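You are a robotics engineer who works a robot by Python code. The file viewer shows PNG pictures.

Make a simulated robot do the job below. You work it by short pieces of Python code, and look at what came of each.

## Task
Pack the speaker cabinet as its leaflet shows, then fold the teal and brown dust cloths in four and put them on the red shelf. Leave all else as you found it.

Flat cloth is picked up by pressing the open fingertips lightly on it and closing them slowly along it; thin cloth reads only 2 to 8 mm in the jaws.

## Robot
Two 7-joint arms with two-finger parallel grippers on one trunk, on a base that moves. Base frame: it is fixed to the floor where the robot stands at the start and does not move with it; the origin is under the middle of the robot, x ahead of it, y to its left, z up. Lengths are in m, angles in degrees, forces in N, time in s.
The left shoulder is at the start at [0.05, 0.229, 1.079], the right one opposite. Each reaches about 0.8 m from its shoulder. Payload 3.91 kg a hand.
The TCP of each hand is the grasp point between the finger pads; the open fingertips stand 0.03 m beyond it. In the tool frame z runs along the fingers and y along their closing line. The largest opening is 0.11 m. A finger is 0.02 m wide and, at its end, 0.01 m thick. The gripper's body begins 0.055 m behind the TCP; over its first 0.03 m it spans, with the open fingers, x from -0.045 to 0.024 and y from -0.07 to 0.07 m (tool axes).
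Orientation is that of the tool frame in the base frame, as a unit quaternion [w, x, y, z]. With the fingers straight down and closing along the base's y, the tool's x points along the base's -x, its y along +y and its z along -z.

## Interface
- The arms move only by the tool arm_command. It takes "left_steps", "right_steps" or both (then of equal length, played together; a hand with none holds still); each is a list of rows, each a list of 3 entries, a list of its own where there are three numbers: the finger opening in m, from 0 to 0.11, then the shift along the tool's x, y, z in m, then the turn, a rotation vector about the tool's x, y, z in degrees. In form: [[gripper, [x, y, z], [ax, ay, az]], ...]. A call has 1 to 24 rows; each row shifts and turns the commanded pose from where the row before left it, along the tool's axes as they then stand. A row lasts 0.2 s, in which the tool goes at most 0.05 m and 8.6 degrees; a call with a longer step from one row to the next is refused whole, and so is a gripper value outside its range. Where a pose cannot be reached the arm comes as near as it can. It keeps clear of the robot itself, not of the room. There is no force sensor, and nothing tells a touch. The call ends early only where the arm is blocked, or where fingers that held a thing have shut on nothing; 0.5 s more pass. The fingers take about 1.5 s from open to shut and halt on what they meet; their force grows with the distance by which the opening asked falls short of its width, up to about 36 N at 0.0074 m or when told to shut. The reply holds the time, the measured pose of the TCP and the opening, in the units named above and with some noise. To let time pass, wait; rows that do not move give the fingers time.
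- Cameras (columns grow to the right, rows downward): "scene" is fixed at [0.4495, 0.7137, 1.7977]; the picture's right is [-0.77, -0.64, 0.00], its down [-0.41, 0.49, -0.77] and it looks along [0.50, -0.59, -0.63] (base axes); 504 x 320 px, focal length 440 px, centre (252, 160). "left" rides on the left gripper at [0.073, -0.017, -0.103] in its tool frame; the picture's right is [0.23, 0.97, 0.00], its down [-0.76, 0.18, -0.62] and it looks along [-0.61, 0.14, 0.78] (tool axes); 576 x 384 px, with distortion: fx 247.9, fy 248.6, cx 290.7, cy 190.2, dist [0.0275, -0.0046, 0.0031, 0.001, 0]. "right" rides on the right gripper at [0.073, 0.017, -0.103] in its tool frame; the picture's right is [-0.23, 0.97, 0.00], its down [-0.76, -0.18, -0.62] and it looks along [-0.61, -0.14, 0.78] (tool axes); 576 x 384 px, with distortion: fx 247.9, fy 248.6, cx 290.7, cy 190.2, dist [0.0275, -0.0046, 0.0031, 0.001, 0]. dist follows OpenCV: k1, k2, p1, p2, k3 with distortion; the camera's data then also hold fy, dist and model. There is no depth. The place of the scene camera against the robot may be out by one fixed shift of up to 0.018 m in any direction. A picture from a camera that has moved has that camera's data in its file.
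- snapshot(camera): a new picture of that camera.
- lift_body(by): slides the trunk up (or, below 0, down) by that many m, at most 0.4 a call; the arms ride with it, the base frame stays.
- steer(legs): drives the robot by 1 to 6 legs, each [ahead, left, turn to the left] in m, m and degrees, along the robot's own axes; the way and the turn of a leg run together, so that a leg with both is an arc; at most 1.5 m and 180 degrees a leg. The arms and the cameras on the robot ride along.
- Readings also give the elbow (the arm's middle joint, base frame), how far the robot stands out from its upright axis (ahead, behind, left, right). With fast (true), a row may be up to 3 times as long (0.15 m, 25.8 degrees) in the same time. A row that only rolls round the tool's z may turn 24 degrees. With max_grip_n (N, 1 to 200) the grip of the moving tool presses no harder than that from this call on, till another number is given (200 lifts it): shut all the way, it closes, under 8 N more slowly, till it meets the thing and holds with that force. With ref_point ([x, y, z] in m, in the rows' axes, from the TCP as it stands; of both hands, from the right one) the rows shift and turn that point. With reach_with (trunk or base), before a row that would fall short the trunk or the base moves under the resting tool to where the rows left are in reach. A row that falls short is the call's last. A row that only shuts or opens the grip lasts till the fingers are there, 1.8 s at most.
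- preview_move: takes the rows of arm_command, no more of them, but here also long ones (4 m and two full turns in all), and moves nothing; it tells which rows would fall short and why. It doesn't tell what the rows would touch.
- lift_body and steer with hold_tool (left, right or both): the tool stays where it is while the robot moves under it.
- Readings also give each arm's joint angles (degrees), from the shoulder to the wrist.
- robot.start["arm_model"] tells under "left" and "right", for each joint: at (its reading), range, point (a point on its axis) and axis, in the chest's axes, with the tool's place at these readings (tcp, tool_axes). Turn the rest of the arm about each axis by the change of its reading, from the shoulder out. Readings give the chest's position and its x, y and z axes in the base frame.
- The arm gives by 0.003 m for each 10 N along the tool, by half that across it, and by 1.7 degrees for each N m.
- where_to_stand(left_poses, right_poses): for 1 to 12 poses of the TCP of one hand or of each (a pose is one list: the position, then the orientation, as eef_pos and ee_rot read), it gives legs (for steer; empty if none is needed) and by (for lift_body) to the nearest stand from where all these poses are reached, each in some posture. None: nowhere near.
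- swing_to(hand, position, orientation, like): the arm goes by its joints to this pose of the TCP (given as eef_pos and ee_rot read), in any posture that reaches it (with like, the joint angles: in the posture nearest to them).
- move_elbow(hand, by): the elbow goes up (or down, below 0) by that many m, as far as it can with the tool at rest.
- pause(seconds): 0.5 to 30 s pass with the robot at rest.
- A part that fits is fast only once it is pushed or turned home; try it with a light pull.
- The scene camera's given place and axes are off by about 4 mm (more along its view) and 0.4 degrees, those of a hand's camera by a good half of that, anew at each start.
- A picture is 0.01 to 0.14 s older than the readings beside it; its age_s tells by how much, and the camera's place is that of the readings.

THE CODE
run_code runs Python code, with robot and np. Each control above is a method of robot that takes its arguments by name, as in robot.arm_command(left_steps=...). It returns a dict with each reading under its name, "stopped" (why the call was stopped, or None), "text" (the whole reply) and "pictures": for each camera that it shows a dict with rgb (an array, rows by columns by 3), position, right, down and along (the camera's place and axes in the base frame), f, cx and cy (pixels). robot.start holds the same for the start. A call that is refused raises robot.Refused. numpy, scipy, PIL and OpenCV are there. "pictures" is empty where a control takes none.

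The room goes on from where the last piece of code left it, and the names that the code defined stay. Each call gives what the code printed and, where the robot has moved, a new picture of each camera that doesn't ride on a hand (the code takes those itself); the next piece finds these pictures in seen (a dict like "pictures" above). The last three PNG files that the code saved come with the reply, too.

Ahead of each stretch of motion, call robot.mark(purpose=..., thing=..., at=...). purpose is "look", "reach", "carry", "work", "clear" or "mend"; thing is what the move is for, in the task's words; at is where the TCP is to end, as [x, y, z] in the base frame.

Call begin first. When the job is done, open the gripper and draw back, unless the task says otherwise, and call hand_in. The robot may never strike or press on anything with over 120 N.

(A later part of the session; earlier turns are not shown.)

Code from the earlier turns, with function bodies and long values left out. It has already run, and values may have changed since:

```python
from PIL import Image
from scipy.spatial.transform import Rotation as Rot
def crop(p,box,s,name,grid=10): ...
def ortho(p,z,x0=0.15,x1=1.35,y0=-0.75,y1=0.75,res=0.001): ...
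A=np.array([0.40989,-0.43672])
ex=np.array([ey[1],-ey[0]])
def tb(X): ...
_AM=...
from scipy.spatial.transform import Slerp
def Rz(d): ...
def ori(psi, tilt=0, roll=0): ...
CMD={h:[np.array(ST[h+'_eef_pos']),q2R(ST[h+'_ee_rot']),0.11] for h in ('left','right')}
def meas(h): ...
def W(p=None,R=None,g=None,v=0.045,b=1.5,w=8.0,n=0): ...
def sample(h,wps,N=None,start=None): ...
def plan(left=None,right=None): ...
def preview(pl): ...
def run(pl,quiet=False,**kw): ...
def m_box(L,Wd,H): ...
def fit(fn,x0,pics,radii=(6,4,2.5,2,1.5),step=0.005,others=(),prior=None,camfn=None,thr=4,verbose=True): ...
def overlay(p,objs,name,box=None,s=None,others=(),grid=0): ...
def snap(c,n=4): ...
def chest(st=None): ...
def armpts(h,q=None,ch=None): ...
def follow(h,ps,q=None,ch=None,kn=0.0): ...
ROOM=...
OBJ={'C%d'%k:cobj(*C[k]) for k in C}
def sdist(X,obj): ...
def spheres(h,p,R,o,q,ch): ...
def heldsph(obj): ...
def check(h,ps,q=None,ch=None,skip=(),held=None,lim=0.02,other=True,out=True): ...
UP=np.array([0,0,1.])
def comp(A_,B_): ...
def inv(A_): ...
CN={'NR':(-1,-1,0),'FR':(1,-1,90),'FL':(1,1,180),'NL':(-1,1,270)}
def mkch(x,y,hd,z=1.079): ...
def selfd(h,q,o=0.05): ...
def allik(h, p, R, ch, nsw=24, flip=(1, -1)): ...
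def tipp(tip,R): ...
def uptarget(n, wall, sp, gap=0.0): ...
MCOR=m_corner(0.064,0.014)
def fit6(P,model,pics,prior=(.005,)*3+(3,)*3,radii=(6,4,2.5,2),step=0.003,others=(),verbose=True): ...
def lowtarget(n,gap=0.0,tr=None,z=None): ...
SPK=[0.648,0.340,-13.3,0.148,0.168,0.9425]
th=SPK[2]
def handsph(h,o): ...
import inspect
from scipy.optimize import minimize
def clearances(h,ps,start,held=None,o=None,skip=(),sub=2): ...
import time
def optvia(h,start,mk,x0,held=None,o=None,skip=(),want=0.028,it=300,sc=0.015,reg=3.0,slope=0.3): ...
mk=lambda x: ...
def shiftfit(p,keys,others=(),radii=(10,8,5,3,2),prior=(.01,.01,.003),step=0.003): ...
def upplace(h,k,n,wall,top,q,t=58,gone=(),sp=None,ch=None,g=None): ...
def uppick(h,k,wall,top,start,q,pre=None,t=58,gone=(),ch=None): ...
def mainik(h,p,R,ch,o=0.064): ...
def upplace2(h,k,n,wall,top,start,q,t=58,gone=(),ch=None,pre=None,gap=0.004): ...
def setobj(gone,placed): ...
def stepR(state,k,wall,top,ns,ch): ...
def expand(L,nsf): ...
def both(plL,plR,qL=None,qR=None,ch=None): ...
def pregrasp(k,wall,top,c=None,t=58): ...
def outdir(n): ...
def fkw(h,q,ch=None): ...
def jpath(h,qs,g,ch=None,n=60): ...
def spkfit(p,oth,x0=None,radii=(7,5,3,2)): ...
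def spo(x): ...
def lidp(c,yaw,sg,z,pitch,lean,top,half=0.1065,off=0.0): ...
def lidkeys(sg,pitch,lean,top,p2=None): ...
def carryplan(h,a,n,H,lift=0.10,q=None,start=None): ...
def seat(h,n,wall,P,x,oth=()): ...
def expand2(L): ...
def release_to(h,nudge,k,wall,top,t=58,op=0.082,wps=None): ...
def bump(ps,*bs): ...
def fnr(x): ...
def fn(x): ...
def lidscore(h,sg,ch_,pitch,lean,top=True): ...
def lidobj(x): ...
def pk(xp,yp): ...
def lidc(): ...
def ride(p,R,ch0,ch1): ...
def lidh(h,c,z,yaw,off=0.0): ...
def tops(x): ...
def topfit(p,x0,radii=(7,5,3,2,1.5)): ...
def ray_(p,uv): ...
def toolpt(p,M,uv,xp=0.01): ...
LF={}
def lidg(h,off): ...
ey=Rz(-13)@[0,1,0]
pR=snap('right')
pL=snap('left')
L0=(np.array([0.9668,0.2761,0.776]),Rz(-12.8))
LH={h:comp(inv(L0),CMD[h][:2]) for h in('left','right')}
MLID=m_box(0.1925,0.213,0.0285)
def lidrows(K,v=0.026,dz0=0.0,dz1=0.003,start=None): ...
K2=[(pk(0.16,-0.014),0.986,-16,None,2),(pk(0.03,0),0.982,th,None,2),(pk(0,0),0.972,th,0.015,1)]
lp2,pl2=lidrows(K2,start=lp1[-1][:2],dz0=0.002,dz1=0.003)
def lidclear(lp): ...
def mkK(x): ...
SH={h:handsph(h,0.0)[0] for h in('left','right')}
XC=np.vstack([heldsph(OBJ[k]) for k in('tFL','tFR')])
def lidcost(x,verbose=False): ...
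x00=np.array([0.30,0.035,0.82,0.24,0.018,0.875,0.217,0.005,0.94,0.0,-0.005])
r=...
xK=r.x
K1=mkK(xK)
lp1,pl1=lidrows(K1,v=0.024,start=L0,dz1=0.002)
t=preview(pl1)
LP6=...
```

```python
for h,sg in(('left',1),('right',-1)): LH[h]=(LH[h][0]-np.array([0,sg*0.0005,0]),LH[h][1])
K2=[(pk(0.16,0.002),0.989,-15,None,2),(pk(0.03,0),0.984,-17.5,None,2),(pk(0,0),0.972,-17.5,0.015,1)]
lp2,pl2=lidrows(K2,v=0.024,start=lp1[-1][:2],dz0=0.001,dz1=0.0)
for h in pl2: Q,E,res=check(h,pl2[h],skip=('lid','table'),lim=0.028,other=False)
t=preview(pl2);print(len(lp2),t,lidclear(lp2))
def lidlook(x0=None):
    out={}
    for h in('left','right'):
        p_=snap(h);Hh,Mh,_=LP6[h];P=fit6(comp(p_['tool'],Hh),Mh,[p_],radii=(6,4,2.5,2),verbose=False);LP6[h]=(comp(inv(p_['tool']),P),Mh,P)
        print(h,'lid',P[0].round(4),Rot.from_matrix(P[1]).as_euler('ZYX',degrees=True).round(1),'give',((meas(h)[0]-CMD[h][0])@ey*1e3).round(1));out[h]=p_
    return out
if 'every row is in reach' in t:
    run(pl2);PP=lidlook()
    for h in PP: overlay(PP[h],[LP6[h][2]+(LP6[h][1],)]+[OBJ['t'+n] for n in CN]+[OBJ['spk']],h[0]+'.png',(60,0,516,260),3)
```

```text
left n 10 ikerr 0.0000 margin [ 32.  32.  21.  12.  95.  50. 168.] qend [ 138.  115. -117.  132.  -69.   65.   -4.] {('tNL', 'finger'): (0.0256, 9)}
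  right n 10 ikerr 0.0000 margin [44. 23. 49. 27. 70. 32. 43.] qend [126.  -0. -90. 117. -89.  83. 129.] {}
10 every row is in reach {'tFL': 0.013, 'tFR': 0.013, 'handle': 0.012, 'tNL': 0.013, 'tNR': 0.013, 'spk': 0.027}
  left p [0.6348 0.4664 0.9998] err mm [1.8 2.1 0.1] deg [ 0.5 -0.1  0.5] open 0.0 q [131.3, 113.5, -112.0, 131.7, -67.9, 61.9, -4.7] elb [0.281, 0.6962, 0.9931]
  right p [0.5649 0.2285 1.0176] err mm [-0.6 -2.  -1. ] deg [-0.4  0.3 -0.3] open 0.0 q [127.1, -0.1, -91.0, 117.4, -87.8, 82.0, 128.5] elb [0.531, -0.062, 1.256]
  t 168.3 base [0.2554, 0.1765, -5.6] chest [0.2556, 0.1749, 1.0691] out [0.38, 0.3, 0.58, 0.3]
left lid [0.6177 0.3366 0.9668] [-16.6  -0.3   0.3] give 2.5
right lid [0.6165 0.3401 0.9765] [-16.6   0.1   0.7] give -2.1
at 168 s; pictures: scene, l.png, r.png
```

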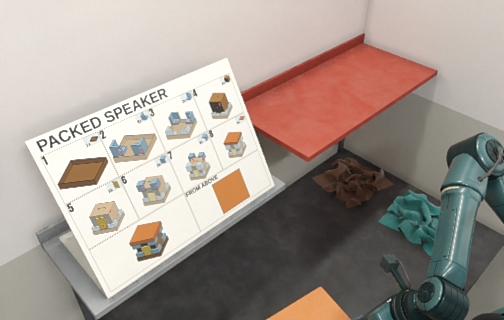

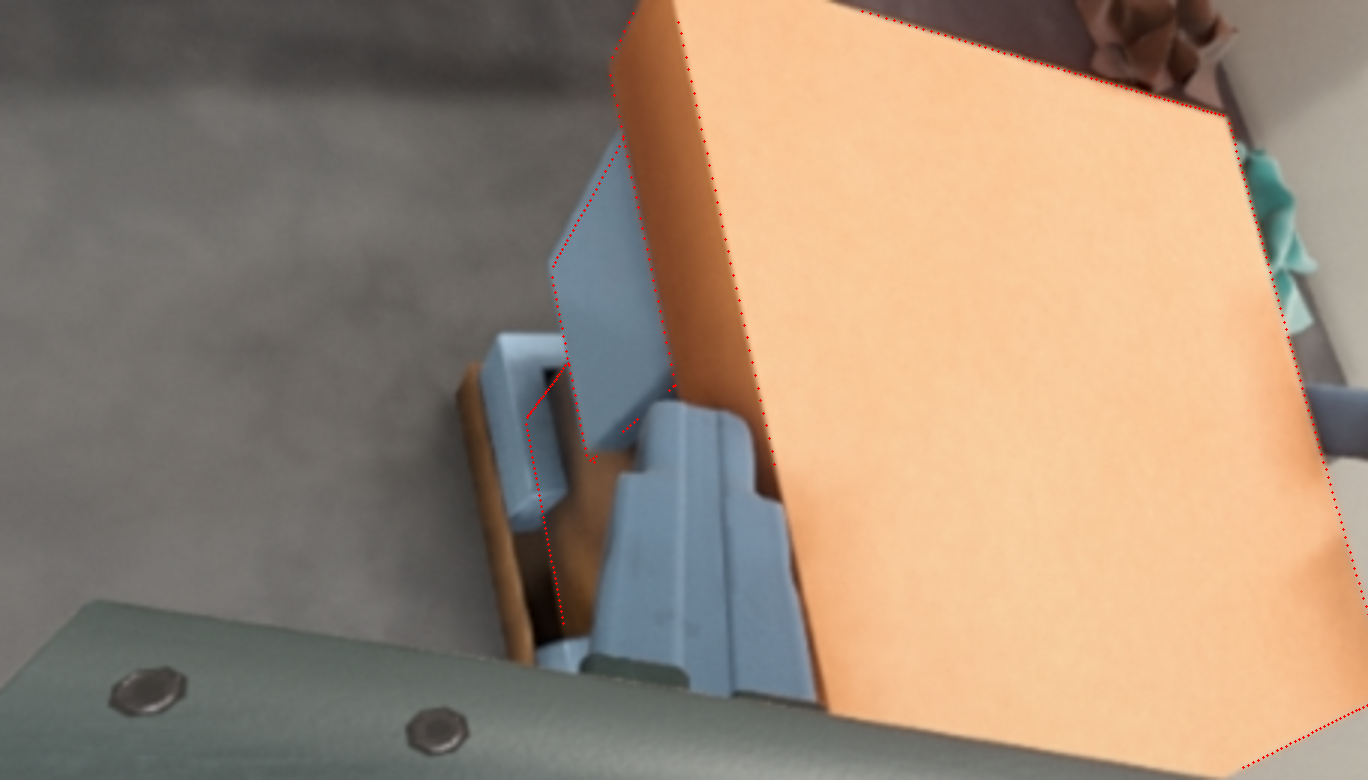

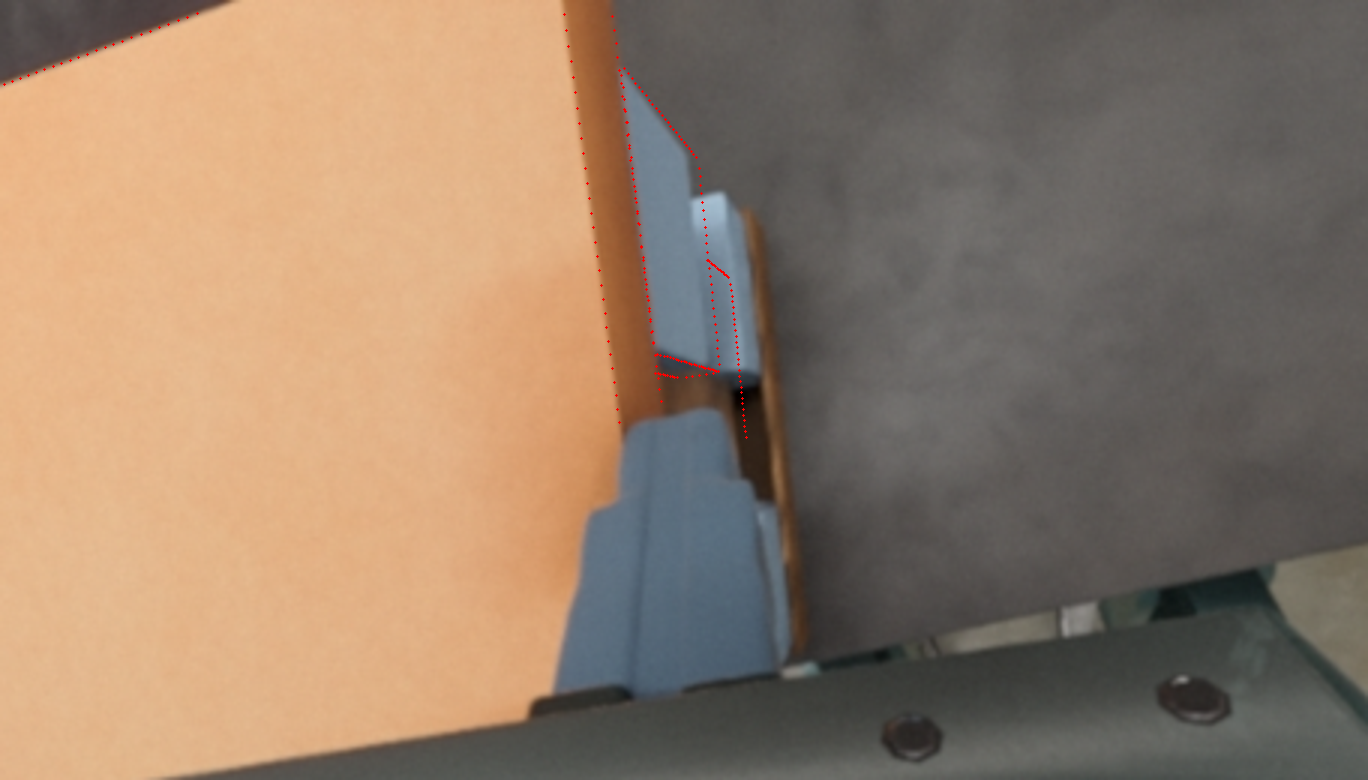

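```python
def lidrel(PP,x0s=None):
    out={}
    for h,n,z0 in(('left','FL',0.9415),('right','FR',0.949)):
        Pl=LP6[h][2];oth=[Pl+(LP6[h][1],)]
        def f(x):
            T=uptarget(n,'X',[x[0],x[1],x[2],0.148,0.168,x[3]],0.0016);lw=lowtarget(n,0.001,tr=[x[0]+x[4],x[1]+x[5],x[2]],z=x[3]-0.1665)
            return [T+(MCOR,),lw+(MCOR,)]
        x=fit(f,[0.6175,0.340,-17.2,z0,0,0.001] if x0s is None else x0s[h],[PP[h]],radii=(5,3,2,1.5),step=0.002,prior=[.006,.006,1,.003,.002,.002],others=oth+[OBJ['spk']]);out[h]=x
        print(h,x.round(4),'pack centre in lid frame',(Pl[1].T@(np.array([x[0],x[1],x[3]+0.014])-Pl[0])*1e3).round(1),'yaw diff',round(x[2]-Rot.from_matrix(Pl[1]).as_euler('ZYX',degrees=True)[0],2))
        overlay(PP[h],oth+f(x),h[0]+'.png',(190,0,330,200) if h=='left' else (230,0,370,200),5)
    return out
XP=lidrel(PP)
```

```text
fit [(315, 0.27)]
left [ 6.19700e-01  3.35500e-01 -1.66782e+01  9.41900e-01 -1.10000e-03
  2.60000e-03] pack centre in lid frame [  2.2  -0.6 -11. ] yaw diff -0.11
  fit [(192, 0.32)]
right [ 6.17600e-01  3.40900e-01 -1.70406e+01  9.49500e-01  8.00000e-04
  2.00000e-04] pack centre in lid frame [  0.9   0.9 -13. ] yaw diff -0.4
at 168 s; pictures: l.png, r.png
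```

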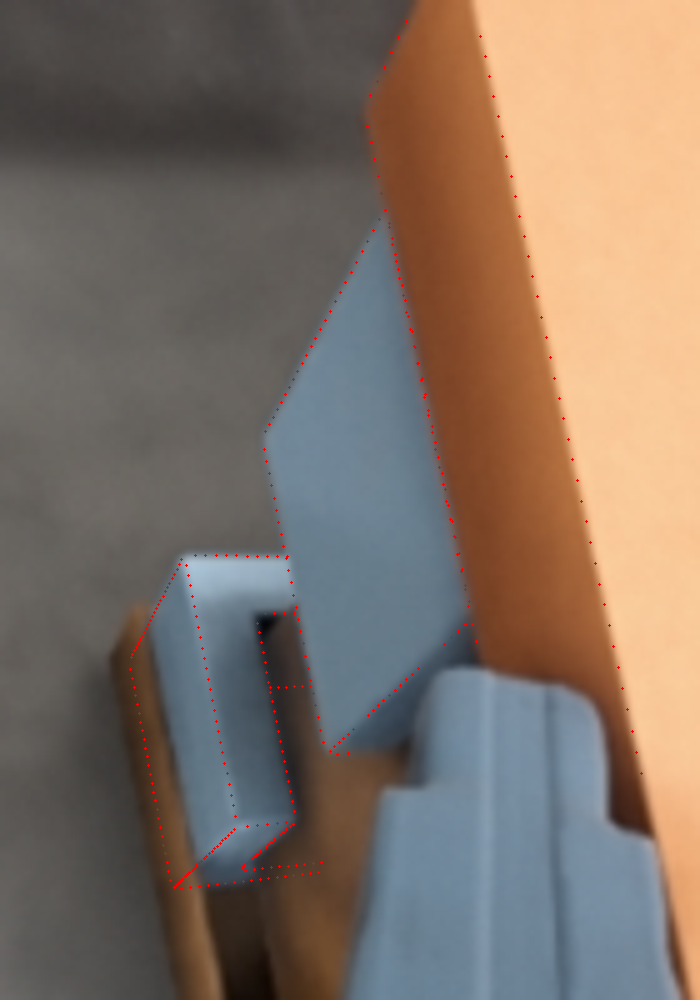

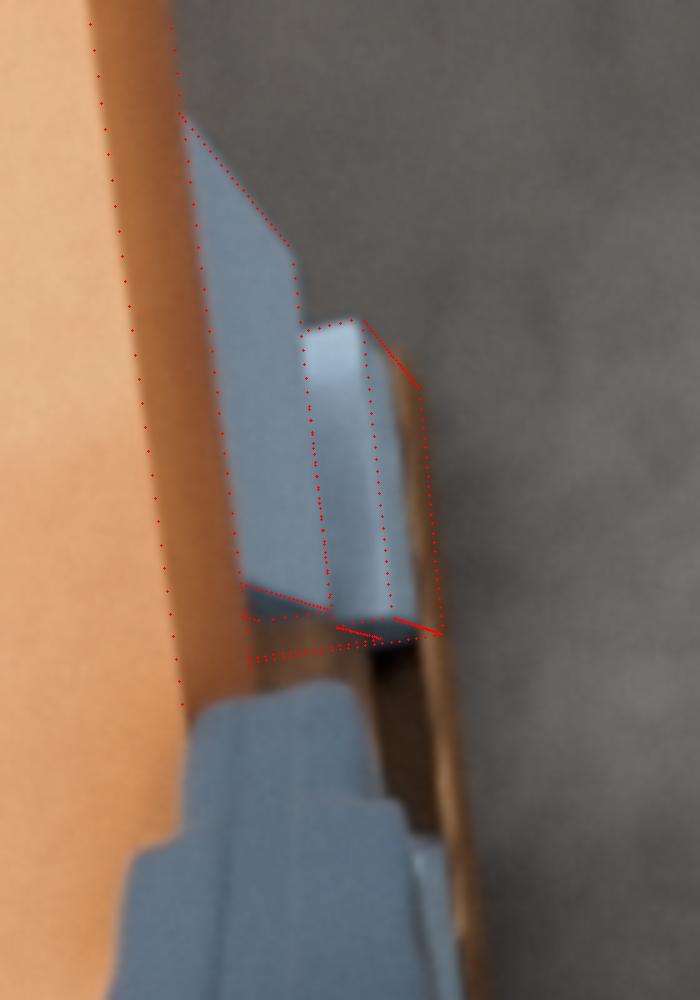

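```python
c_=pk(0.0016,0.0002)
lp3,pl3=lidrows([(c_,0.966,-17.75,0.006,0.5),(c_,0.955,-17.75,0.006,0.5)],start=lp2[-1][:2],dz0=-0.0003,dz1=-0.0005)
t=preview(pl3);print(len(lp3),t)
if 'every row is in reach' in t:
    run(pl3);PP=lidlook();XP=lidrel(PP,XP)
```

```text
3 every row is in reach
  left p [0.6366 0.4662 0.9823] err mm [1.5 2.3 0.1] deg [ 0.4 -0.2  0.6] open 0.0 q [129.6, 114.3, -114.4, 131.8, -69.1, 59.2, -7.1] elb [0.2759, 0.6937, 0.9922]
  right p [0.5654 0.2289 1.0014] err mm [-1.2 -1.6 -0.7] deg [-0.4  0.2 -0.2] open 0.0 q [126.0, -1.1, -92.9, 118.3, -89.9, 81.1, 130.6] elb [0.5349, -0.0569, 1.2501]
  t 169.4 base [0.2554, 0.1765, -5.6] chest [0.2554, 0.175, 1.0691] out [0.38, 0.3, 0.58, 0.3]
left lid [0.6188 0.3364 0.9499] [-17.   -0.4  -0.1] give 2.6
right lid [0.6177 0.3401 0.9596] [-17.1   0.    0.3] give -1.8
  fit [(269, 0.3)]
left [ 6.19800e-01  3.35100e-01 -1.66789e+01  9.41400e-01 -1.50000e-03
  3.00000e-03] pack centre in lid frame [ 1.4 -0.9  5.5] yaw diff 0.35
  fit [(194, 0.27)]
right [ 6.18500e-01  3.41500e-01 -1.73151e+01  9.47500e-01  2.00000e-03
  2.10000e-03] pack centre in lid frame [0.4 1.5 1.9] yaw diff -0.23
at 169 s; pictures: scene, l.png, r.png
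```

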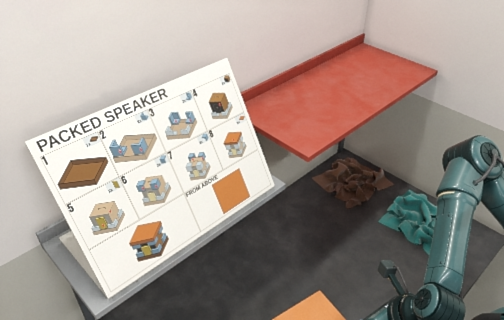

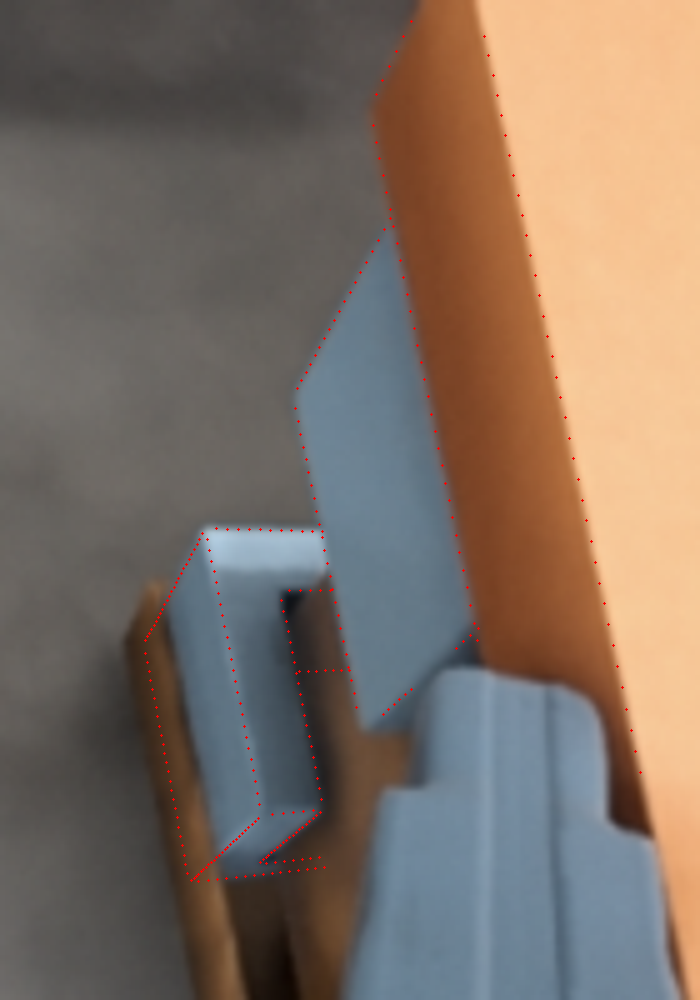

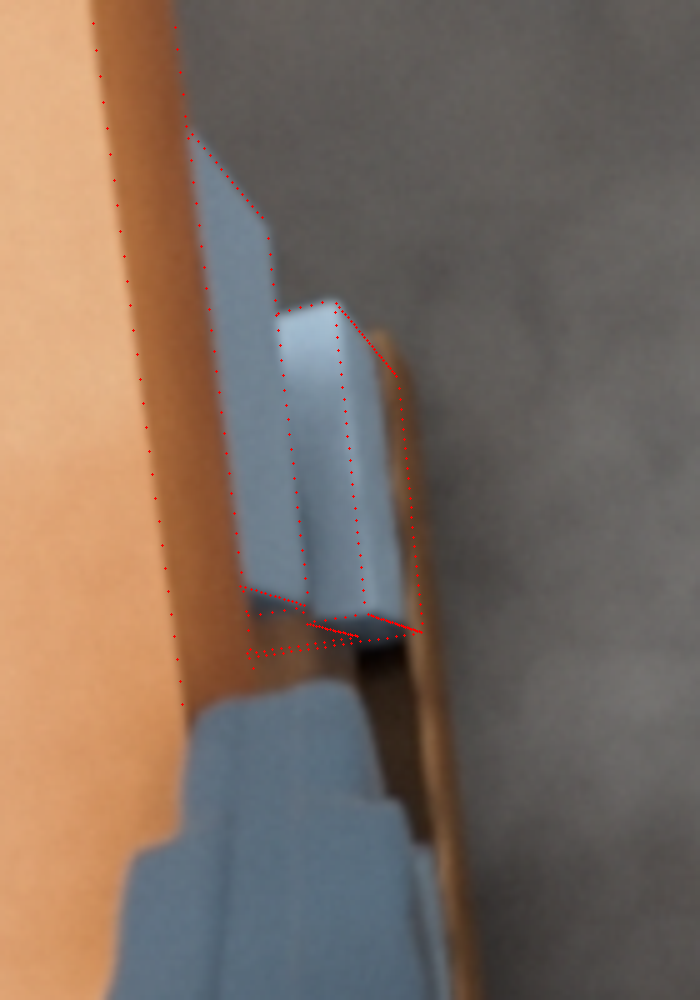

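```python
lp4,pl4=lidrows([(pk(0.002,0.0003),0.9335,-17.75,0.007,0.5)],start=lp3[-1][:2],dz0=-0.0005,dz1=-0.0005)
t=preview(pl4);print(len(lp4),t)
if 'every row is in reach' in t:
    run(pl4);PP=lidlook();XP=lidrel(PP,XP)
```

```text
4 every row is in reach
  left p [0.6366 0.4667 0.9633] err mm [1.1 2.8 2.6] deg [-0.1 -0.4  0.4] open 0.0 q [127.7, 115.5, -117.1, 131.7, -69.8, 56.3, -10.3] elb [0.2679, 0.6931, 0.9898]
  right p [0.5656 0.2288 0.9824] err mm [-1.4 -1.6  1.8] deg [-0.2 -0.2 -0.4] open 0.0 q [124.5, -2.3, -95.2, 119.4, -93.0, 79.9, 133.3] elb [0.5401, -0.051, 1.2428]
  t 170.6 base [0.2553, 0.1765, -5.6] chest [0.2549, 0.1747, 1.0693] out [0.38, 0.3, 0.58, 0.3]
left lid [0.6187 0.3366 0.9324] [-17.    0.4  -0.1] give 3.0
right lid [0.6178 0.3406 0.9417] [-17.1   0.9   0.3] give -1.9
  fit [(237, 0.3)]
left [ 6.20300e-01  3.34600e-01 -1.64972e+01  9.41300e-01 -1.70000e-03
  3.30000e-03] pack centre in lid frame [ 2.  -1.5 22.9] yaw diff 0.48
  fit [(174, 0.24)]
right [ 6.19200e-01  3.41800e-01 -1.73454e+01  9.45800e-01  2.30000e-03
  2.00000e-03] pack centre in lid frame [ 0.7  1.7 18.1] yaw diff -0.23
at 171 s; pictures: scene, l.png, r.png
```

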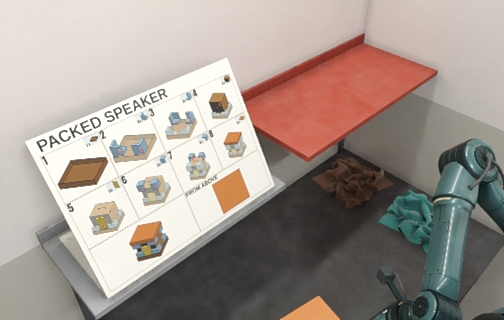

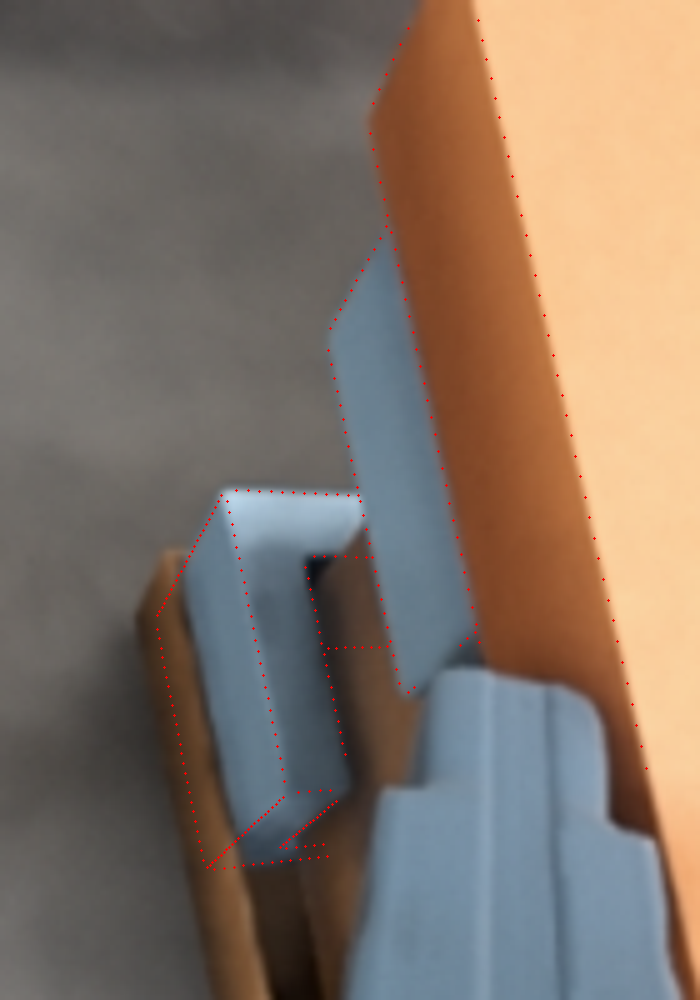

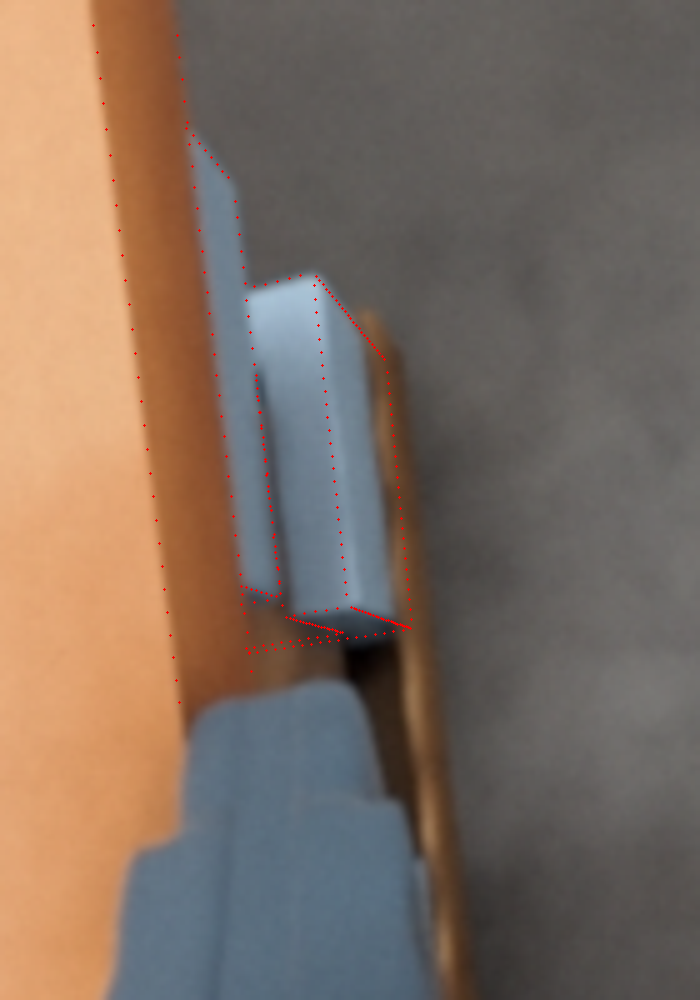

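```python
ps_=snap('scene',8)
rgb=ps_['rgb'].astype(float);g=np.clip((rgb/255)**0.7*255*1.1,0,255).astype(np.uint8);pp=dict(ps_);pp['rgb']=g
crop(pp,(300,145,470,265),8,'a.png',grid=20)
im=ortho(pp,0.79,0.45,1.05,-0.55,-0.10,0.0005);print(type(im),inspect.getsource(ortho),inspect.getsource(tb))
(im if hasattr(im,'save') else Image.fromarray(im)).save('o.png')
```

```text
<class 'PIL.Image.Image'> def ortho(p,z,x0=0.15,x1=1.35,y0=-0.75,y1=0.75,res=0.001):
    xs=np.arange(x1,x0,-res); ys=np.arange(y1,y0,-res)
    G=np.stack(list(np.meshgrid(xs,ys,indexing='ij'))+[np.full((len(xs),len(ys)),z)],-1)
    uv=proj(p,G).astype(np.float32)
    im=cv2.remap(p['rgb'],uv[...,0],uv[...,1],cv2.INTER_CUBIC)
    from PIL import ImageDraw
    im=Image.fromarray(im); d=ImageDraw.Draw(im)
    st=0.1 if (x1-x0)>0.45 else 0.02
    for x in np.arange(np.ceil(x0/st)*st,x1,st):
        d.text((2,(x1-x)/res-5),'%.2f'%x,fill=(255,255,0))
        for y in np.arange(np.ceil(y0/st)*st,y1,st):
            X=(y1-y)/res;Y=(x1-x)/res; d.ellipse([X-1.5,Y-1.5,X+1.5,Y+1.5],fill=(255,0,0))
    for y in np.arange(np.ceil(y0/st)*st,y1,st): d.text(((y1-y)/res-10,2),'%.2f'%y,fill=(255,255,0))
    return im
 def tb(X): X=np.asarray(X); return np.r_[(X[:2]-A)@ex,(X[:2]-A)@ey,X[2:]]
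at 171 s; pictures: a.png, o.png
```

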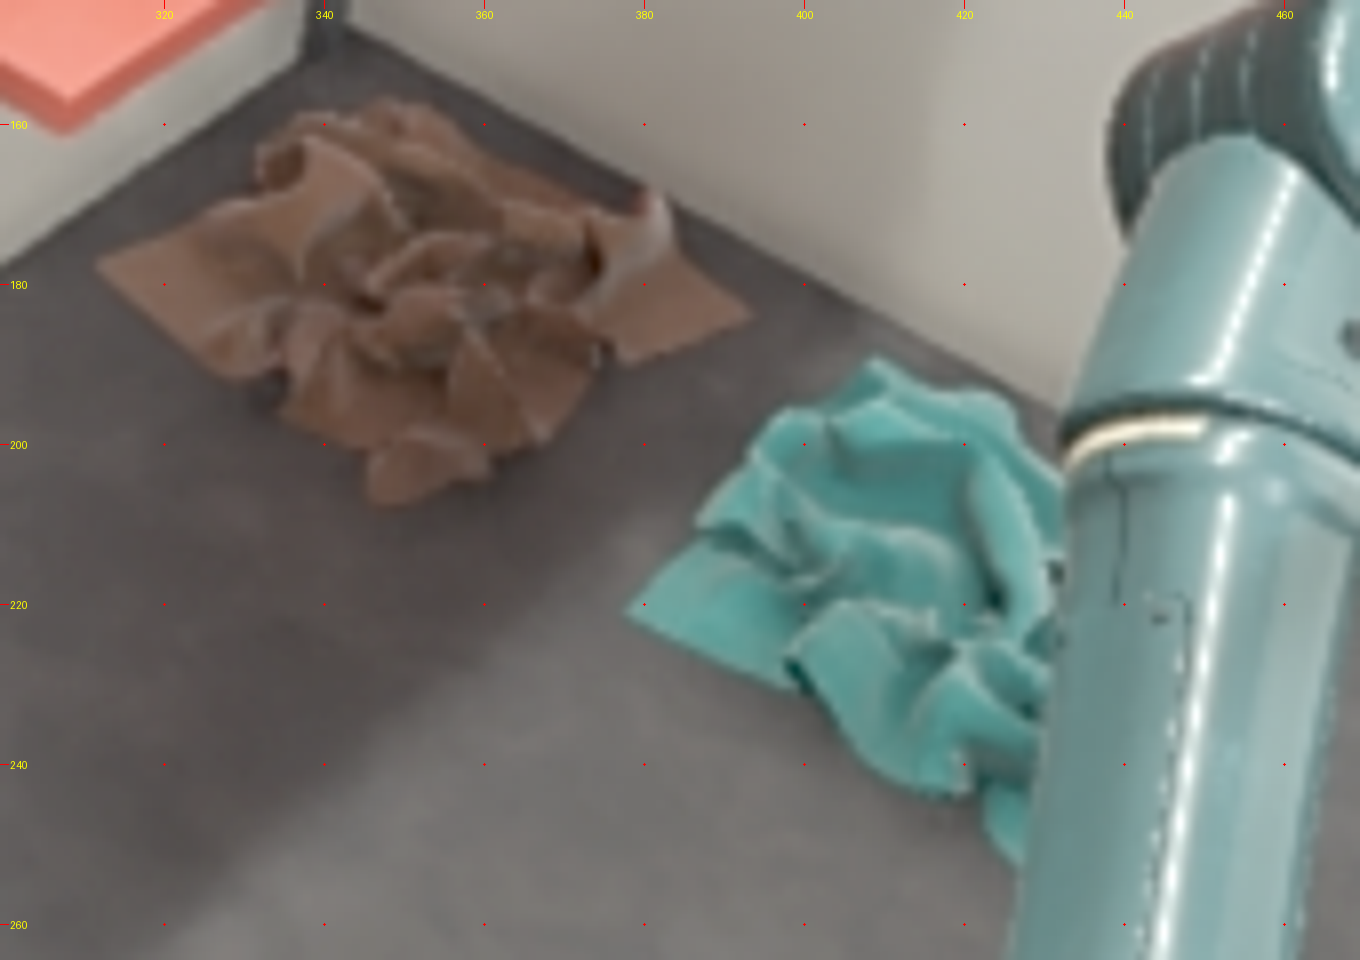

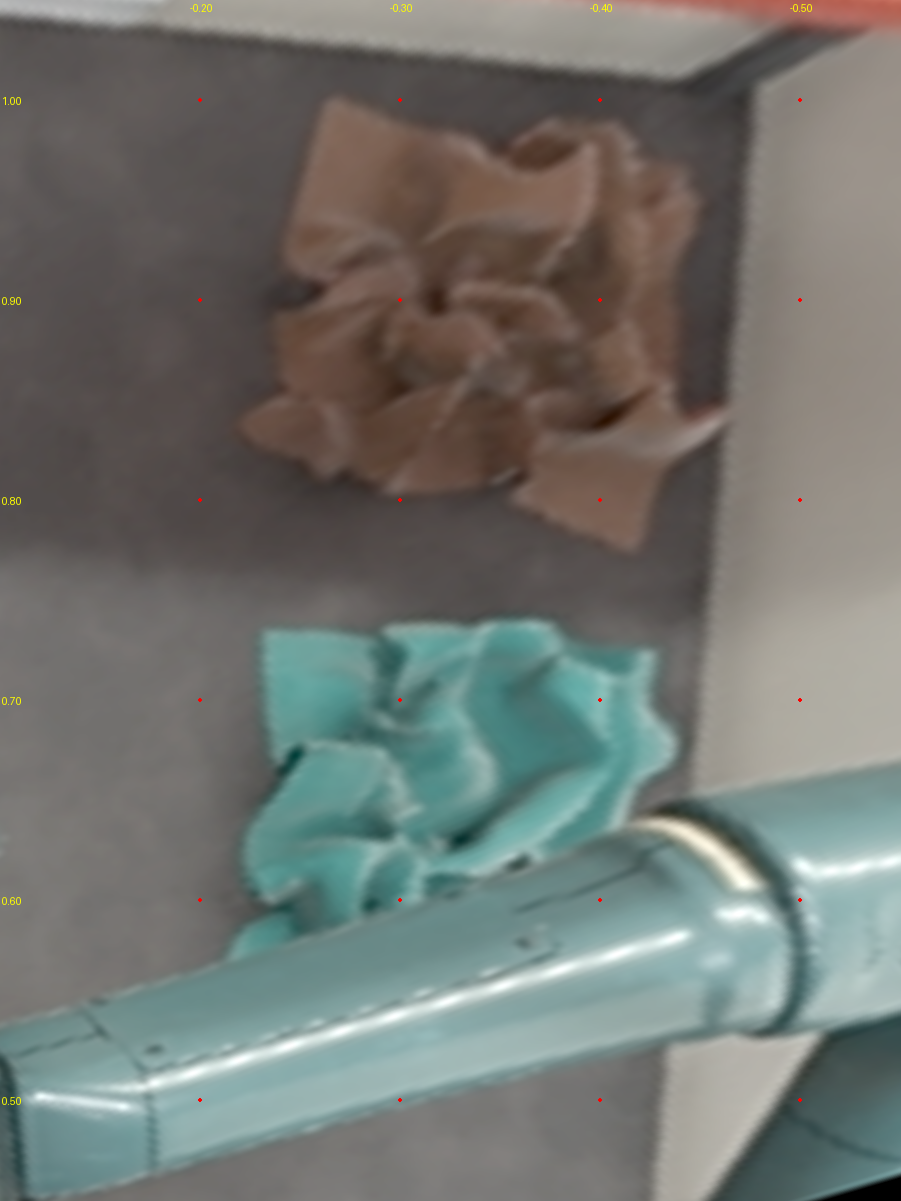

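```python
def TB(u,v,z=0.0): return np.r_[A+u*ex+v*ey_t,z]
ey_t=Rz(-6)[:2,1];ey3=Rz(-13)@[0,1,0]
def tb(X): X=np.asarray(X); return np.r_[(X[:2]-A)@ex,(X[:2]-A)@ey_t,X[2:]]
ey=ey_t
print(tb([0.735,-0.232]),tb([0.56,-0.22]),tb([1.0,-0.265]),tb([0.835,-0.22]))
def clR(h,phi,lean=0,pitch=0):
    # phi: base heading of the held edge (right hand -> left hand); lean>0: wrist outward along the edge; pitch>0: fingers lean toward phi-90
    R=ori(phi+180,lean) if h=='left' else ori(phi,lean)
    return Rot.from_rotvec(Rz(phi)@[1,0,0]*np.radians(-pitch)).as_matrix()@R
def cl(h,u,v,z,phi,lean=0,pitch=0): return tipp(TB(u,v,z),clR(h,phi,lean,pitch))
print(clR('left',84,0,30)[:,2],clR('left',84,20,0)[:,2],clR('right',84,20,0)[:,2],clR('left',84)[:,0])
OBJ.clear();OBJ['pack']=(np.r_[SPK[:2],0.778],Rz(-17),m_box(0.194,0.214,0.19))
def roomd2(h,q,ch_,o=0.0):
    p_,R_,_=armpts(h,q,ch_);X,r,N=spheres(h,p_,R_,o,q,ch_);return min((sdist(X,ob)-r).min() for k,ob in {**ROOM,**OBJ}.items() if k!='table')
def mik(h,p_,R_,ch_):
    best=(-9,None)
    for m,q in sorted(allik(h,p_,R_,ch_,nsw=16,flip=(1,)),key=lambda s:-s[0]):
        if q[1]>120 or m<=best[0]: continue
        s=min(m,selfd(h,q,0)*500+10,roomd2(h,q,ch_)*500)
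        if s>best[0]: best=(s,q)
    return best
KEY={'G1t':(cl('left',0.285,0.22,0.778,-6,-5),cl('right',0.135,0.22,0.778,-6,15)),
 'G1b':(cl('left',0.555,0.22,0.778,-6,-35),cl('right',0.41,0.23,0.778,-6,40)),
 'hang':(cl('left',0.15,0.52,1.06,84,0,25),cl('right',0.15,0.26,1.06,84,0,25)),
 'drag':(cl('left',0.33,0.52,0.89,84,0,25),cl('right',0.33,0.26,0.89,84,0,25)),
 'lay':(cl('left',0.18,0.52,0.785,84,0,0),cl('right',0.18,0.26,0.785,84,0,0)),
 'G2':(cl('left',0.285,0.51,0.778,-6,0),cl('right',0.165,0.51,0.778,-6,20))}
KEY2={'shang':(cl('left',0.40,0.46,1.47,84,10,60),cl('right',0.40,0.34,1.47,84,10,60)),'sdrag':(cl('left',0.55,0.46,1.31,84,10,50),cl('right',0.55,0.34,1.31,84,10,50)),'slay':(cl('left',0.42,0.46,1.21,84,10,25),cl('right',0.42,0.34,1.21,84,10,25))}
t0=time.time()
for (x_,y_,hd) in ((0.255,0.175,-6),(0.255,0.10,-6),(0.255,0.05,-6),(0.255,0.10,-20),(0.255,0.05,-20),(0.255,0.0,-20),(0.255,0.10,-32),(0.255,0.04,-32)):
    for z,K in((1.08,KEY),(1.18,KEY),(1.27,KEY2)):
        ch_=mkch(x_,y_,hd,z);print((x_,y_,hd,z),' '.join('%s %d/%d'%(k,max(-1,mik('left',*a,ch_)[0]),max(-1,mik('right',*b,ch_)[0])) for k,(a,b) in K.items()))
print(time.time()-t0)
```

```text
[0.30190279 0.23758177] [0.12660785 0.23122355] [0.56890112 0.23246259] [0.40009808 0.25996888]
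[ 0.49726095 -0.05226423 -0.8660254 ] [-0.03575084 -0.34014652 -0.93969262] [ 0.03575084  0.34014652 -0.93969262] [0.10452846 0.9945219  0.        ]
(0.255, 0.175, -6, 1.08) G1t -1/14 G1b -1/32 hang 1/7 drag 6/27 lay 3/14 G2 14/17
(0.255, 0.175, -6, 1.18) G1t -1/16 G1b -1/30 hang 9/6 drag 11/35 lay 0/23 G2 12/23
(0.255, 0.175, -6, 1.27) shang 9/37 sdrag -1/24 slay 0/4
(0.255, 0.1, -6, 1.08) G1t -1/6 G1b -1/13 hang 2/-1 drag 5/9 lay 1/-1 G2 23/25
(0.255, 0.1, -6, 1.18) G1t -1/13 G1b -1/19 hang 10/-1 drag 12/19 lay -1/9 G2 24/28
(0.255, 0.1, -6, 1.27) shang 24/31 sdrag -1/24 slay 4/4
(0.255, 0.05, -6, 1.08) G1t -1/-1 G1b -1/8 hang 2/-1 drag 6/6 lay 0/-1 G2 25/27
(0.255, 0.05, -6, 1.18) G1t -1/1 G1b -1/7 hang 7/-1 drag 12/16 lay -1/9 G2 27/28
(0.255, 0.05, -6, 1.27) shang 26/27 sdrag 17/24 slay 4/4
(0.255, 0.1, -20, 1.08) G1t -1/8 G1b -1/25 hang 9/3 drag -1/17 lay -1/6 G2 29/25
(0.255, 0.1, -20, 1.18) G1t -1/15 G1b -1/29 hang 10/1 drag 6/20 lay 3/13 G2 27/24
(0.255, 0.1, -20, 1.27) shang 20/42 sdrag 18/-1 slay 4/4
(0.255, 0.05, -20, 1.08) G1t 3/-1 G1b -1/10 hang 5/4 drag -1/12 lay -1/8 G2 27/17
(0.255, 0.05, -20, 1.18) G1t -1/3 G1b -1/23 hang 2/2 drag 8/17 lay 1/11 G2 26/18
(0.255, 0.05, -20, 1.27) shang 20/37 sdrag 18/-1 slay 4/4
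(0.255, 0.0, -20, 1.08) G1t 17/-1 G1b -1/9 hang 4/-1 drag 2/15 lay -1/11 G2 24/8
(0.255, 0.0, -20, 1.18) G1t 13/-1 G1b -1/12 hang -1/6 drag 6/15 lay -1/6 G2 25/9
(0.255, 0.0, -20, 1.27) shang 21/27 sdrag 18/-1 slay 4/4
(0.255, 0.1, -32, 1.08) G1t 12/10 G1b -1/29 hang 11/17 drag -1/33 lay 6/18 G2 24/15
(0.255, 0.1, -32, 1.18) G1t -1/15 G1b -1/22 hang 1/14 drag 6/35 lay 10/26 G2 25/16
(0.255, 0.1, -32, 1.27) shang 15/24 sdrag 18/-1 slay 4/-1
(0.255, 0.04, -32, 1.08) G1t 28/0 G1b -1/25 hang 3/9 drag -1/19 lay 2/14 G2 19/5
(0.255, 0.04, -32, 1.18) G1t 24/6 G1b -1/21 hang -1/8 drag 4/20 lay 6/14 G2 24/6
(0.255, 0.04, -32, 1.27) shang 17/19 sdrag 18/-1 slay 4/0
1.4776990413665771
at 171 s; pictures: none, as the robot has not moved
```

```python
def pairscore(ch_,PLs,PRs,verbose=False):
    sL=sorted([mik('left',*p_,ch_)+(i,) for i,p_ in enumerate(PLs)],key=lambda s:-s[0])[:4];sR=sorted([mik('right',*p_,ch_)+(i,) for i,p_ in enumerate(PRs)],key=lambda s:-s[0])[:4];best=(-9,)
    for a in sL:
        if a[0]<0: break
        X,r,_=spheres('left',*PLs[a[2]],0.05,a[1],ch_)
        for b in sR:
            if b[0]<0: break
            Y,s,_=spheres('right',*PRs[b[2]],0.05,b[1],ch_);d=(np.linalg.norm(X[:,None]-Y[None],axis=2)-r[:,None]-s).min();sc_=min(a[0],b[0],d*500)
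            if sc_>best[0]: best=(sc_,a[2],b[2],round(a[0]),round(b[0]),round(d,3),a[1].round().astype(int).tolist(),b[1].round().astype(int).tolist())
    return best
def gp(u,v,phi,lean): return tipp(TB(u,v,0.778),ori(phi,lean) if lean>=0 else ori(phi+180,lean))   # fingers lean toward phi
t0=time.time();RES=[]
LE=(-30,-15,0,15,30,45)
def gset(u,v): return [tipp(TB(u,v,0.778),ori(-6,l)) for l in LE]
for name,(pn,pf) in {'teal':((0.14,0.21),(0.288,0.215)),'brown':((0.415,0.235),(0.555,0.21))}.items():
  for opt in (1,2):
    out=[]
    for hd in (-6,-20,-35,-50):
      for x_,y_ in ((0.2,0.1),(0.2,0.0),(0.28,0.1),(0.28,0.0),(0.26,-0.08)):
        if tb([x_+0.05*np.cos(np.radians(hd))+0.229*np.sin(np.radians(hd)),y_+0.05*np.sin(np.radians(hd))-0.229*np.cos(np.radians(hd))])[1]<0.13: continue
        ch_=mkch(x_,y_,hd,1.1);b=pairscore(ch_,gset(*(pf if opt==1 else pn)),gset(*(pn if opt==1 else pf)))
        if b[0]>0: out.append((round(b[0]),(x_,y_,hd),LE[b[1]],LE[b[2]])+b[3:])
    out.sort(key=lambda s:-s[0]);print(name,opt)
    for o in out[:5]: print('  ',o)
print(time.time()-t0)
```

```text
teal 1
   (20, (0.28, 0.1, -50), -15, 0, 32, 20, np.float64(0.048), [79, 19, -92, 55, -80, 83, -102], [95, 8, -116, 86, -82, 66, -149])
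   (19, (0.2, 0.1, -50), 0, 15, 34, 24, np.float64(0.038), [80, 20, -91, 52, -95, 81, -103], [94, 4, -116, 80, -90, 53, -146])
   (16, (0.28, 0.1, -35), 0, 30, 16, 16, np.float64(0.065), [81, -7, -95, 41, -94, 81, -103], [23, 34, -41, 124, -148, 86, -156])
   (14, (0.2, 0.0, -50), 0, 15, 34, 14, np.float64(0.038), [78, 41, -90, 82, -98, 81, -95], [51, -4, -66, 86, -141, 95, -151])
   (12, (0.2, 0.1, -35), 15, 30, 16, 17, np.float64(0.024), [80, -7, -95, 35, -108, 76, -104], [36, 25, -48, 108, -147, 83, -155])
teal 2
   (15, (0.2, 0.0, -20), 30, 0, 15, 19, np.float64(0.062), [78, -8, -103, 87, -129, 91, -65], [90, 7, -115, 55, -75, 70, -149])
   (14, (0.28, 0.0, -35), 15, 0, 25, 14, np.float64(0.037), [80, 5, -101, 102, -114, 90, -51], [102, -9, -133, 63, -55, 58, -152])
   (11, (0.28, 0.0, -20), 0, -15, 16, 11, np.float64(0.036), [66, -7, -84, 84, -115, 96, -78], [101, 5, -136, 64, -48, 70, -153])
   (8, (0.28, 0.0, -50), 30, 15, 26, 11, np.float64(0.017), [95, 6, -121, 114, -111, 88, -23], [80, -12, -98, 63, -105, 68, -146])
   (2, (0.2, 0.0, -6), 30, -15, 2, 21, np.float64(0.054), [63, -21, -92, 75, -147, 94, -85], [90, 21, -115, 54, -67, 83, -151])
brown 1
   (1, (0.28, 0.0, -50), 30, 45, 21, 1, np.float64(0.013), [76, 32, -89, 55, -126, 68, -104], [65, -22, -85, 43, -140, 42, -147])
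brown 2
2.992608070373535
at 171 s; pictures: none, as the robot has not moved
```

```python
def mik2(h,p_,R_,ch_):
    best=(-9,None,'')
    for f in (0,180):
        b=(-9,None,'')
        for m,q in sorted(allik(h,p_,R_@Rz(f),ch_,nsw=16,flip=(1,)),key=lambda s:-s[0]):
            if q[1]>120 or m<=b[0]: continue
            lo,hi=_AM[h]['rng'].T;c={'j%d'%(np.minimum(q-lo,hi-q).argmin()+1):m,'self':selfd(h,q,0)*500+10,'room':roomd2(h,q,ch_)*500};k=min(c,key=c.get)
            if c[k]>b[0]: b=(c[k],q,k)
        yield '%d%s'%(b[0],b[2])
def table(ch_,K):
    print('   '+' | '.join('%s L %s R %s'%(k,'/'.join(mik2('left',*a,ch_)),'/'.join(mik2('right',*b,ch_))) for k,(a,b) in K.items()))
def keys(vc,u0): return {'hang':(cl('left',u0,vc+.135,1.06,84,0,10),cl('right',u0,vc-.135,1.06,84,0,10)),'drag':(cl('left',u0+.17,vc+.135,0.89,84,0,25),cl('right',u0+.17,vc-.135,0.89,84,0,25)),'lay':(cl('left',u0+.03,vc+.135,0.785,84,0,0),cl('right',u0+.03,vc-.135,0.785,84,0,0)),'G2':(cl('left',u0+.135,vc+.12,0.778,-6,0),cl('right',u0+.015,vc+.12,0.778,-6,20))}
for (x_,y_,hd) in ((0.27,0.08,-8),(0.20,0.08,-8),(0.14,0.08,-8)):
    for z in (1.1,1.25):
        print((x_,y_,hd,z));table(mkch(x_,y_,hd,z),keys(0.42,0.16))
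```

```text
(0.27, 0.08, -8, 1.1)
   hang L 5j7/27j6 R 0j3/0j3 | drag L 2j7/33j3 R 8j6/8j6 | lay L -9/24room R 0room/0room | G2 L 27room/27room R 28j2/28j2
(0.27, 0.08, -8, 1.25)
   hang L 0j7/17j4 R -9/-9 | drag L 12j7/32j5 R 11room/13room | lay L 8room/22room R 19j5/19j5 | G2 L 26room/26room R 24j2/24j2
(0.2, 0.08, -8, 1.1)
   hang L 16j7/28j6 R 4j3/4j3 | drag L 14j7/33j3 R 20room/20room | lay L 8room/24room R 11room/11room | G2 L 22room/22room R 27j2/27j2
(0.2, 0.08, -8, 1.25)
   hang L 1j7/30j4 R 0j3/0j3 | drag L 22j7/37j5 R 27room/28room | lay L 8room/25room R 26room/26room | G2 L 26j2/26j2 R 22j2/22j2
(0.14, 0.08, -8, 1.1)
   hang L 20j3/28j6 R 12room/12room | drag L 26j7/34j3 R 32j6/32j6 | lay L 8room/25room R 25room/25room | G2 L 23room/23room R 24j2/24j2
(0.14, 0.08, -8, 1.25)
   hang L 13j7/34j3 R 6room/6room | drag L 27j5/37j2 R 38j7/41room | lay L 8room/28room R 36room/36room | G2 L -9/-9 R 20j2/20j2
at 171 s; pictures: none, as the robot has not moved
```

```python
def clw(h,X,phi,lean=0,pitch=0,flip=0): R=clR(h,phi,lean,pitch)@Rz(flip);return tipp(X,R)
def layf(c,dh,a,b,z): return np.r_[c,z]+Rz(dh)@[a,b,0]
def keysd(c,dh,fl,fr):
    ph=dh+90;K={}
    for k,a,z,pt in(('hang',0,1.05,10),('drag',0.17,0.89,25),('lay',0.035,0.785,0)): K[k]=(clw('left',layf(c,dh,a,.135,z),ph,0,pt,fl),clw('right',layf(c,dh,a,-.135,z),ph,0,pt,fr))
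    return K
t0=time.time();out=[]
for hd in (-38,-45,-52):
  for x_,y_ in ((0.18,0.08),(0.18,0.14),(0.23,0.08),(0.23,0.14),(0.28,0.14)):
    for z in (1.1,1.17):
      ch_=mkch(x_,y_,hd,z)
      for fl in (0,180):
        for fr in (0,):
            LL=(-15,-5,5);LR=(0,12,24)
            b=pairscore(ch_,[clw('left',TB(0.288,0.215,0.778),-6,l,0,fl) for l in LL],[clw('right',TB(0.14,0.21,0.778),-6,l,0,fr) for l in LR])
            if b[0]<8: continue
            for dh,cc in ((-35,TB(0.15,0.33)[:2]),(-25,TB(0.14,0.38)[:2])):
                sc_={k:round(pairscore(ch_,[a],[b_])[0]) for k,(a,b_) in keysd(cc,dh,fl,fr).items()}
                g2=pairscore(ch_,[clw('left',layf(cc,dh,0.135,0.12,0.778),dh,l,0,0) for l in(-10,0,10)],[clw('right',layf(cc,dh,0.015,0.12,0.778),dh,l) for l in(10,20,30)])
                out.append((min(round(b[0]),round(g2[0]),*sc_.values()),(x_,y_,hd,z),fl,dh,round(b[0]),LL[b[1]],LR[b[2]],sc_,round(g2[0])))
out.sort(key=lambda s:-s[0])
for o in out[:14]: print(o)
print(time.time()-t0)
```

```text
(13, (0.28, 0.14, -45, 1.1), 180, -35, 20, -5, 24, {'hang': 23, 'drag': 13, 'lay': 15}, 14)
(13, (0.28, 0.14, -45, 1.17), 180, -35, 18, -5, 24, {'hang': 19, 'drag': 22, 'lay': 14}, 13)
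(11, (0.28, 0.14, -45, 1.1), 180, -25, 20, -5, 24, {'hang': 14, 'drag': 20, 'lay': 17}, 11)
(10, (0.23, 0.14, -38, 1.1), 0, -35, 10, -15, 12, {'hang': 17, 'drag': 23, 'lay': 18}, 16)
(10, (0.28, 0.14, -38, 1.1), 0, -35, 13, -15, 12, {'hang': 18, 'drag': 14, 'lay': 10}, 21)
(10, (0.28, 0.14, -38, 1.1), 180, -35, 10, -5, 24, {'hang': 19, 'drag': 15, 'lay': 16}, 21)
(10, (0.28, 0.14, -38, 1.1), 180, -25, 10, -5, 24, {'hang': 19, 'drag': 25, 'lay': 19}, 16)
(8, (0.23, 0.14, -45, 1.1), 0, -35, 24, -15, 12, {'hang': 15, 'drag': 20, 'lay': 16}, 8)
(8, (0.23, 0.14, -45, 1.1), 180, -35, 19, -5, 24, {'hang': 25, 'drag': 32, 'lay': 25}, 8)
(8, (0.28, 0.14, -52, 1.1), 180, -35, 23, 5, 12, {'hang': 20, 'drag': 8, 'lay': 9}, 8)
(7, (0.23, 0.08, -38, 1.1), 0, -35, 19, -15, 24, {'hang': 20, 'drag': 14, 'lay': 10}, 7)
(7, (0.23, 0.08, -38, 1.1), 180, -35, 19, -5, 24, {'hang': 21, 'drag': 14, 'lay': 10}, 7)
(7, (0.23, 0.14, -45, 1.17), 0, -35, 21, -15, 12, {'hang': 10, 'drag': 18, 'lay': 18}, 7)
(7, (0.28, 0.14, -45, 1.1), 0, -35, 20, -15, 24, {'hang': 10, 'drag': 7, 'lay': 7}, 14)
12.556108236312866
at 171 s; pictures: none, as the robot has not moved
```

```python
OBJ['pack']=(np.r_[0.618,0.338,0.778],Rz(-17),m_box(0.194,0.214,0.188))
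ch0=chest();chT=mkch(0.25,0.14,-42,1.125)
GL=clw('left',TB(0.288,0.215,0.778),-6,-12);GR=clw('right',TB(0.14,0.21,0.778),-6,26,0,180);print(GR[1][:,2],GR[1][:,0],GL[1][:,2],GL[1][:,0])
eL=Rz(-17)@[0,1,0]
def tryretreat(pL_,RL_,pR_,RR_,verbose=True):
    wl=[W(CMD['left'][0]+0.025*eL+0.004*UP,v=0.015,b=1),W(CMD['left'][0]+0.04*eL+0.06*UP,b=2),W(pL_,RL_,0.05)]
    wr=[W(CMD['right'][0]-0.025*eL+0.004*UP,v=0.015,b=1),W(pR_,RR_,0.05)]
    pl=plan(left=wl,right=wr);qs={};st={}
    for h in pl:
        Q,E,res=check(h,pl[h][2:],q=follow(h,pl[h][:2])[0][-1],other=False,lim=0.025);qs[h]=Q[-1];st[h]=ride(pl[h][-1][0],pl[h][-1][1],ch0,chT)+(0.05,);print('   rides to',st[h][0].round(3))
    ws={'left':[W(GL[0]+[-0.02,0.06,0.12],GL[1],b=3),W(GL[0]+0.075*UP,v=0.035)],'right':[W(GR[0]+[-0.01,0.03,0.11],GR[1],b=3),W(GR[0]+0.075*UP,v=0.035)]}
    N=max(len(sample(h,ws[h],start=st[h])) for h in ws);p2={h:sample(h,ws[h],N,start=st[h]) for h in ws}
    for h in p2: p2[h]+=sample(h,[W({'left':GL,'right':GR}[h][0])],2,start=p2[h][-1]);Q,E,res=check(h,p2[h],q=qs[h],ch=chT,other=False,lim=0.03,skip=('table',))
    both(p2['left'],p2['right'],qs['left'],qs['right'],chT);return pl,ws
RLm=Slerp([0,1],Rot.from_matrix([CMD['left'][1],Rz(36.4)@GL[1]]))(0.7).as_matrix();RRm=Slerp([0,1],Rot.from_matrix([CMD['right'][1],Rz(36.4)@GR[1]]))(0.7).as_matrix()
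plr,wsG=tryretreat(np.array([0.68,0.43,1.08]),RLm,np.array([0.64,0.12,0.98]),RRm)
```

```text
[ 0.4359697  -0.04582226 -0.89879405] [ 0.89387036 -0.09394956  0.43837115] [ 0.20677273 -0.02173269 -0.9781476 ] [ 0.97278921 -0.10224427  0.20791169]
  left n 8 ikerr 0.0000 margin [ 39.  35.  37.  16.  84.  23. 104.] qend [131.  72. -98. 120. -79.  92.  68.] {}
   rides to [0.744 0.093 1.135]
  right n 8 ikerr 0.0000 margin [45. 26. 46. 17. 67. 36. 39.] qend [ 118.   28. -101.  125.  -95.   68.   78.] {('pack', 'finger'): (0.0048, 1)}
   rides to [ 0.527 -0.133  1.035]
  left n 13 ikerr 0.0001 margin [42. 17. 35. 24. 75. 26. 73.] qend [  84.   -6. -112.   38.  -89.   70.   84.] {('red', 'cam'): (0.0112, 2)}
  right n 13 ikerr 0.0000 margin [54. 52. 28. 20. 44. 49. 97.] qend [  91.   31. -119.  104. -120.   43.   52.] {('rwall', 'elbow'): (0.012, 10)}
  arms apart 0.044 10
at 171 s; pictures: none, as the robot has not moved
```

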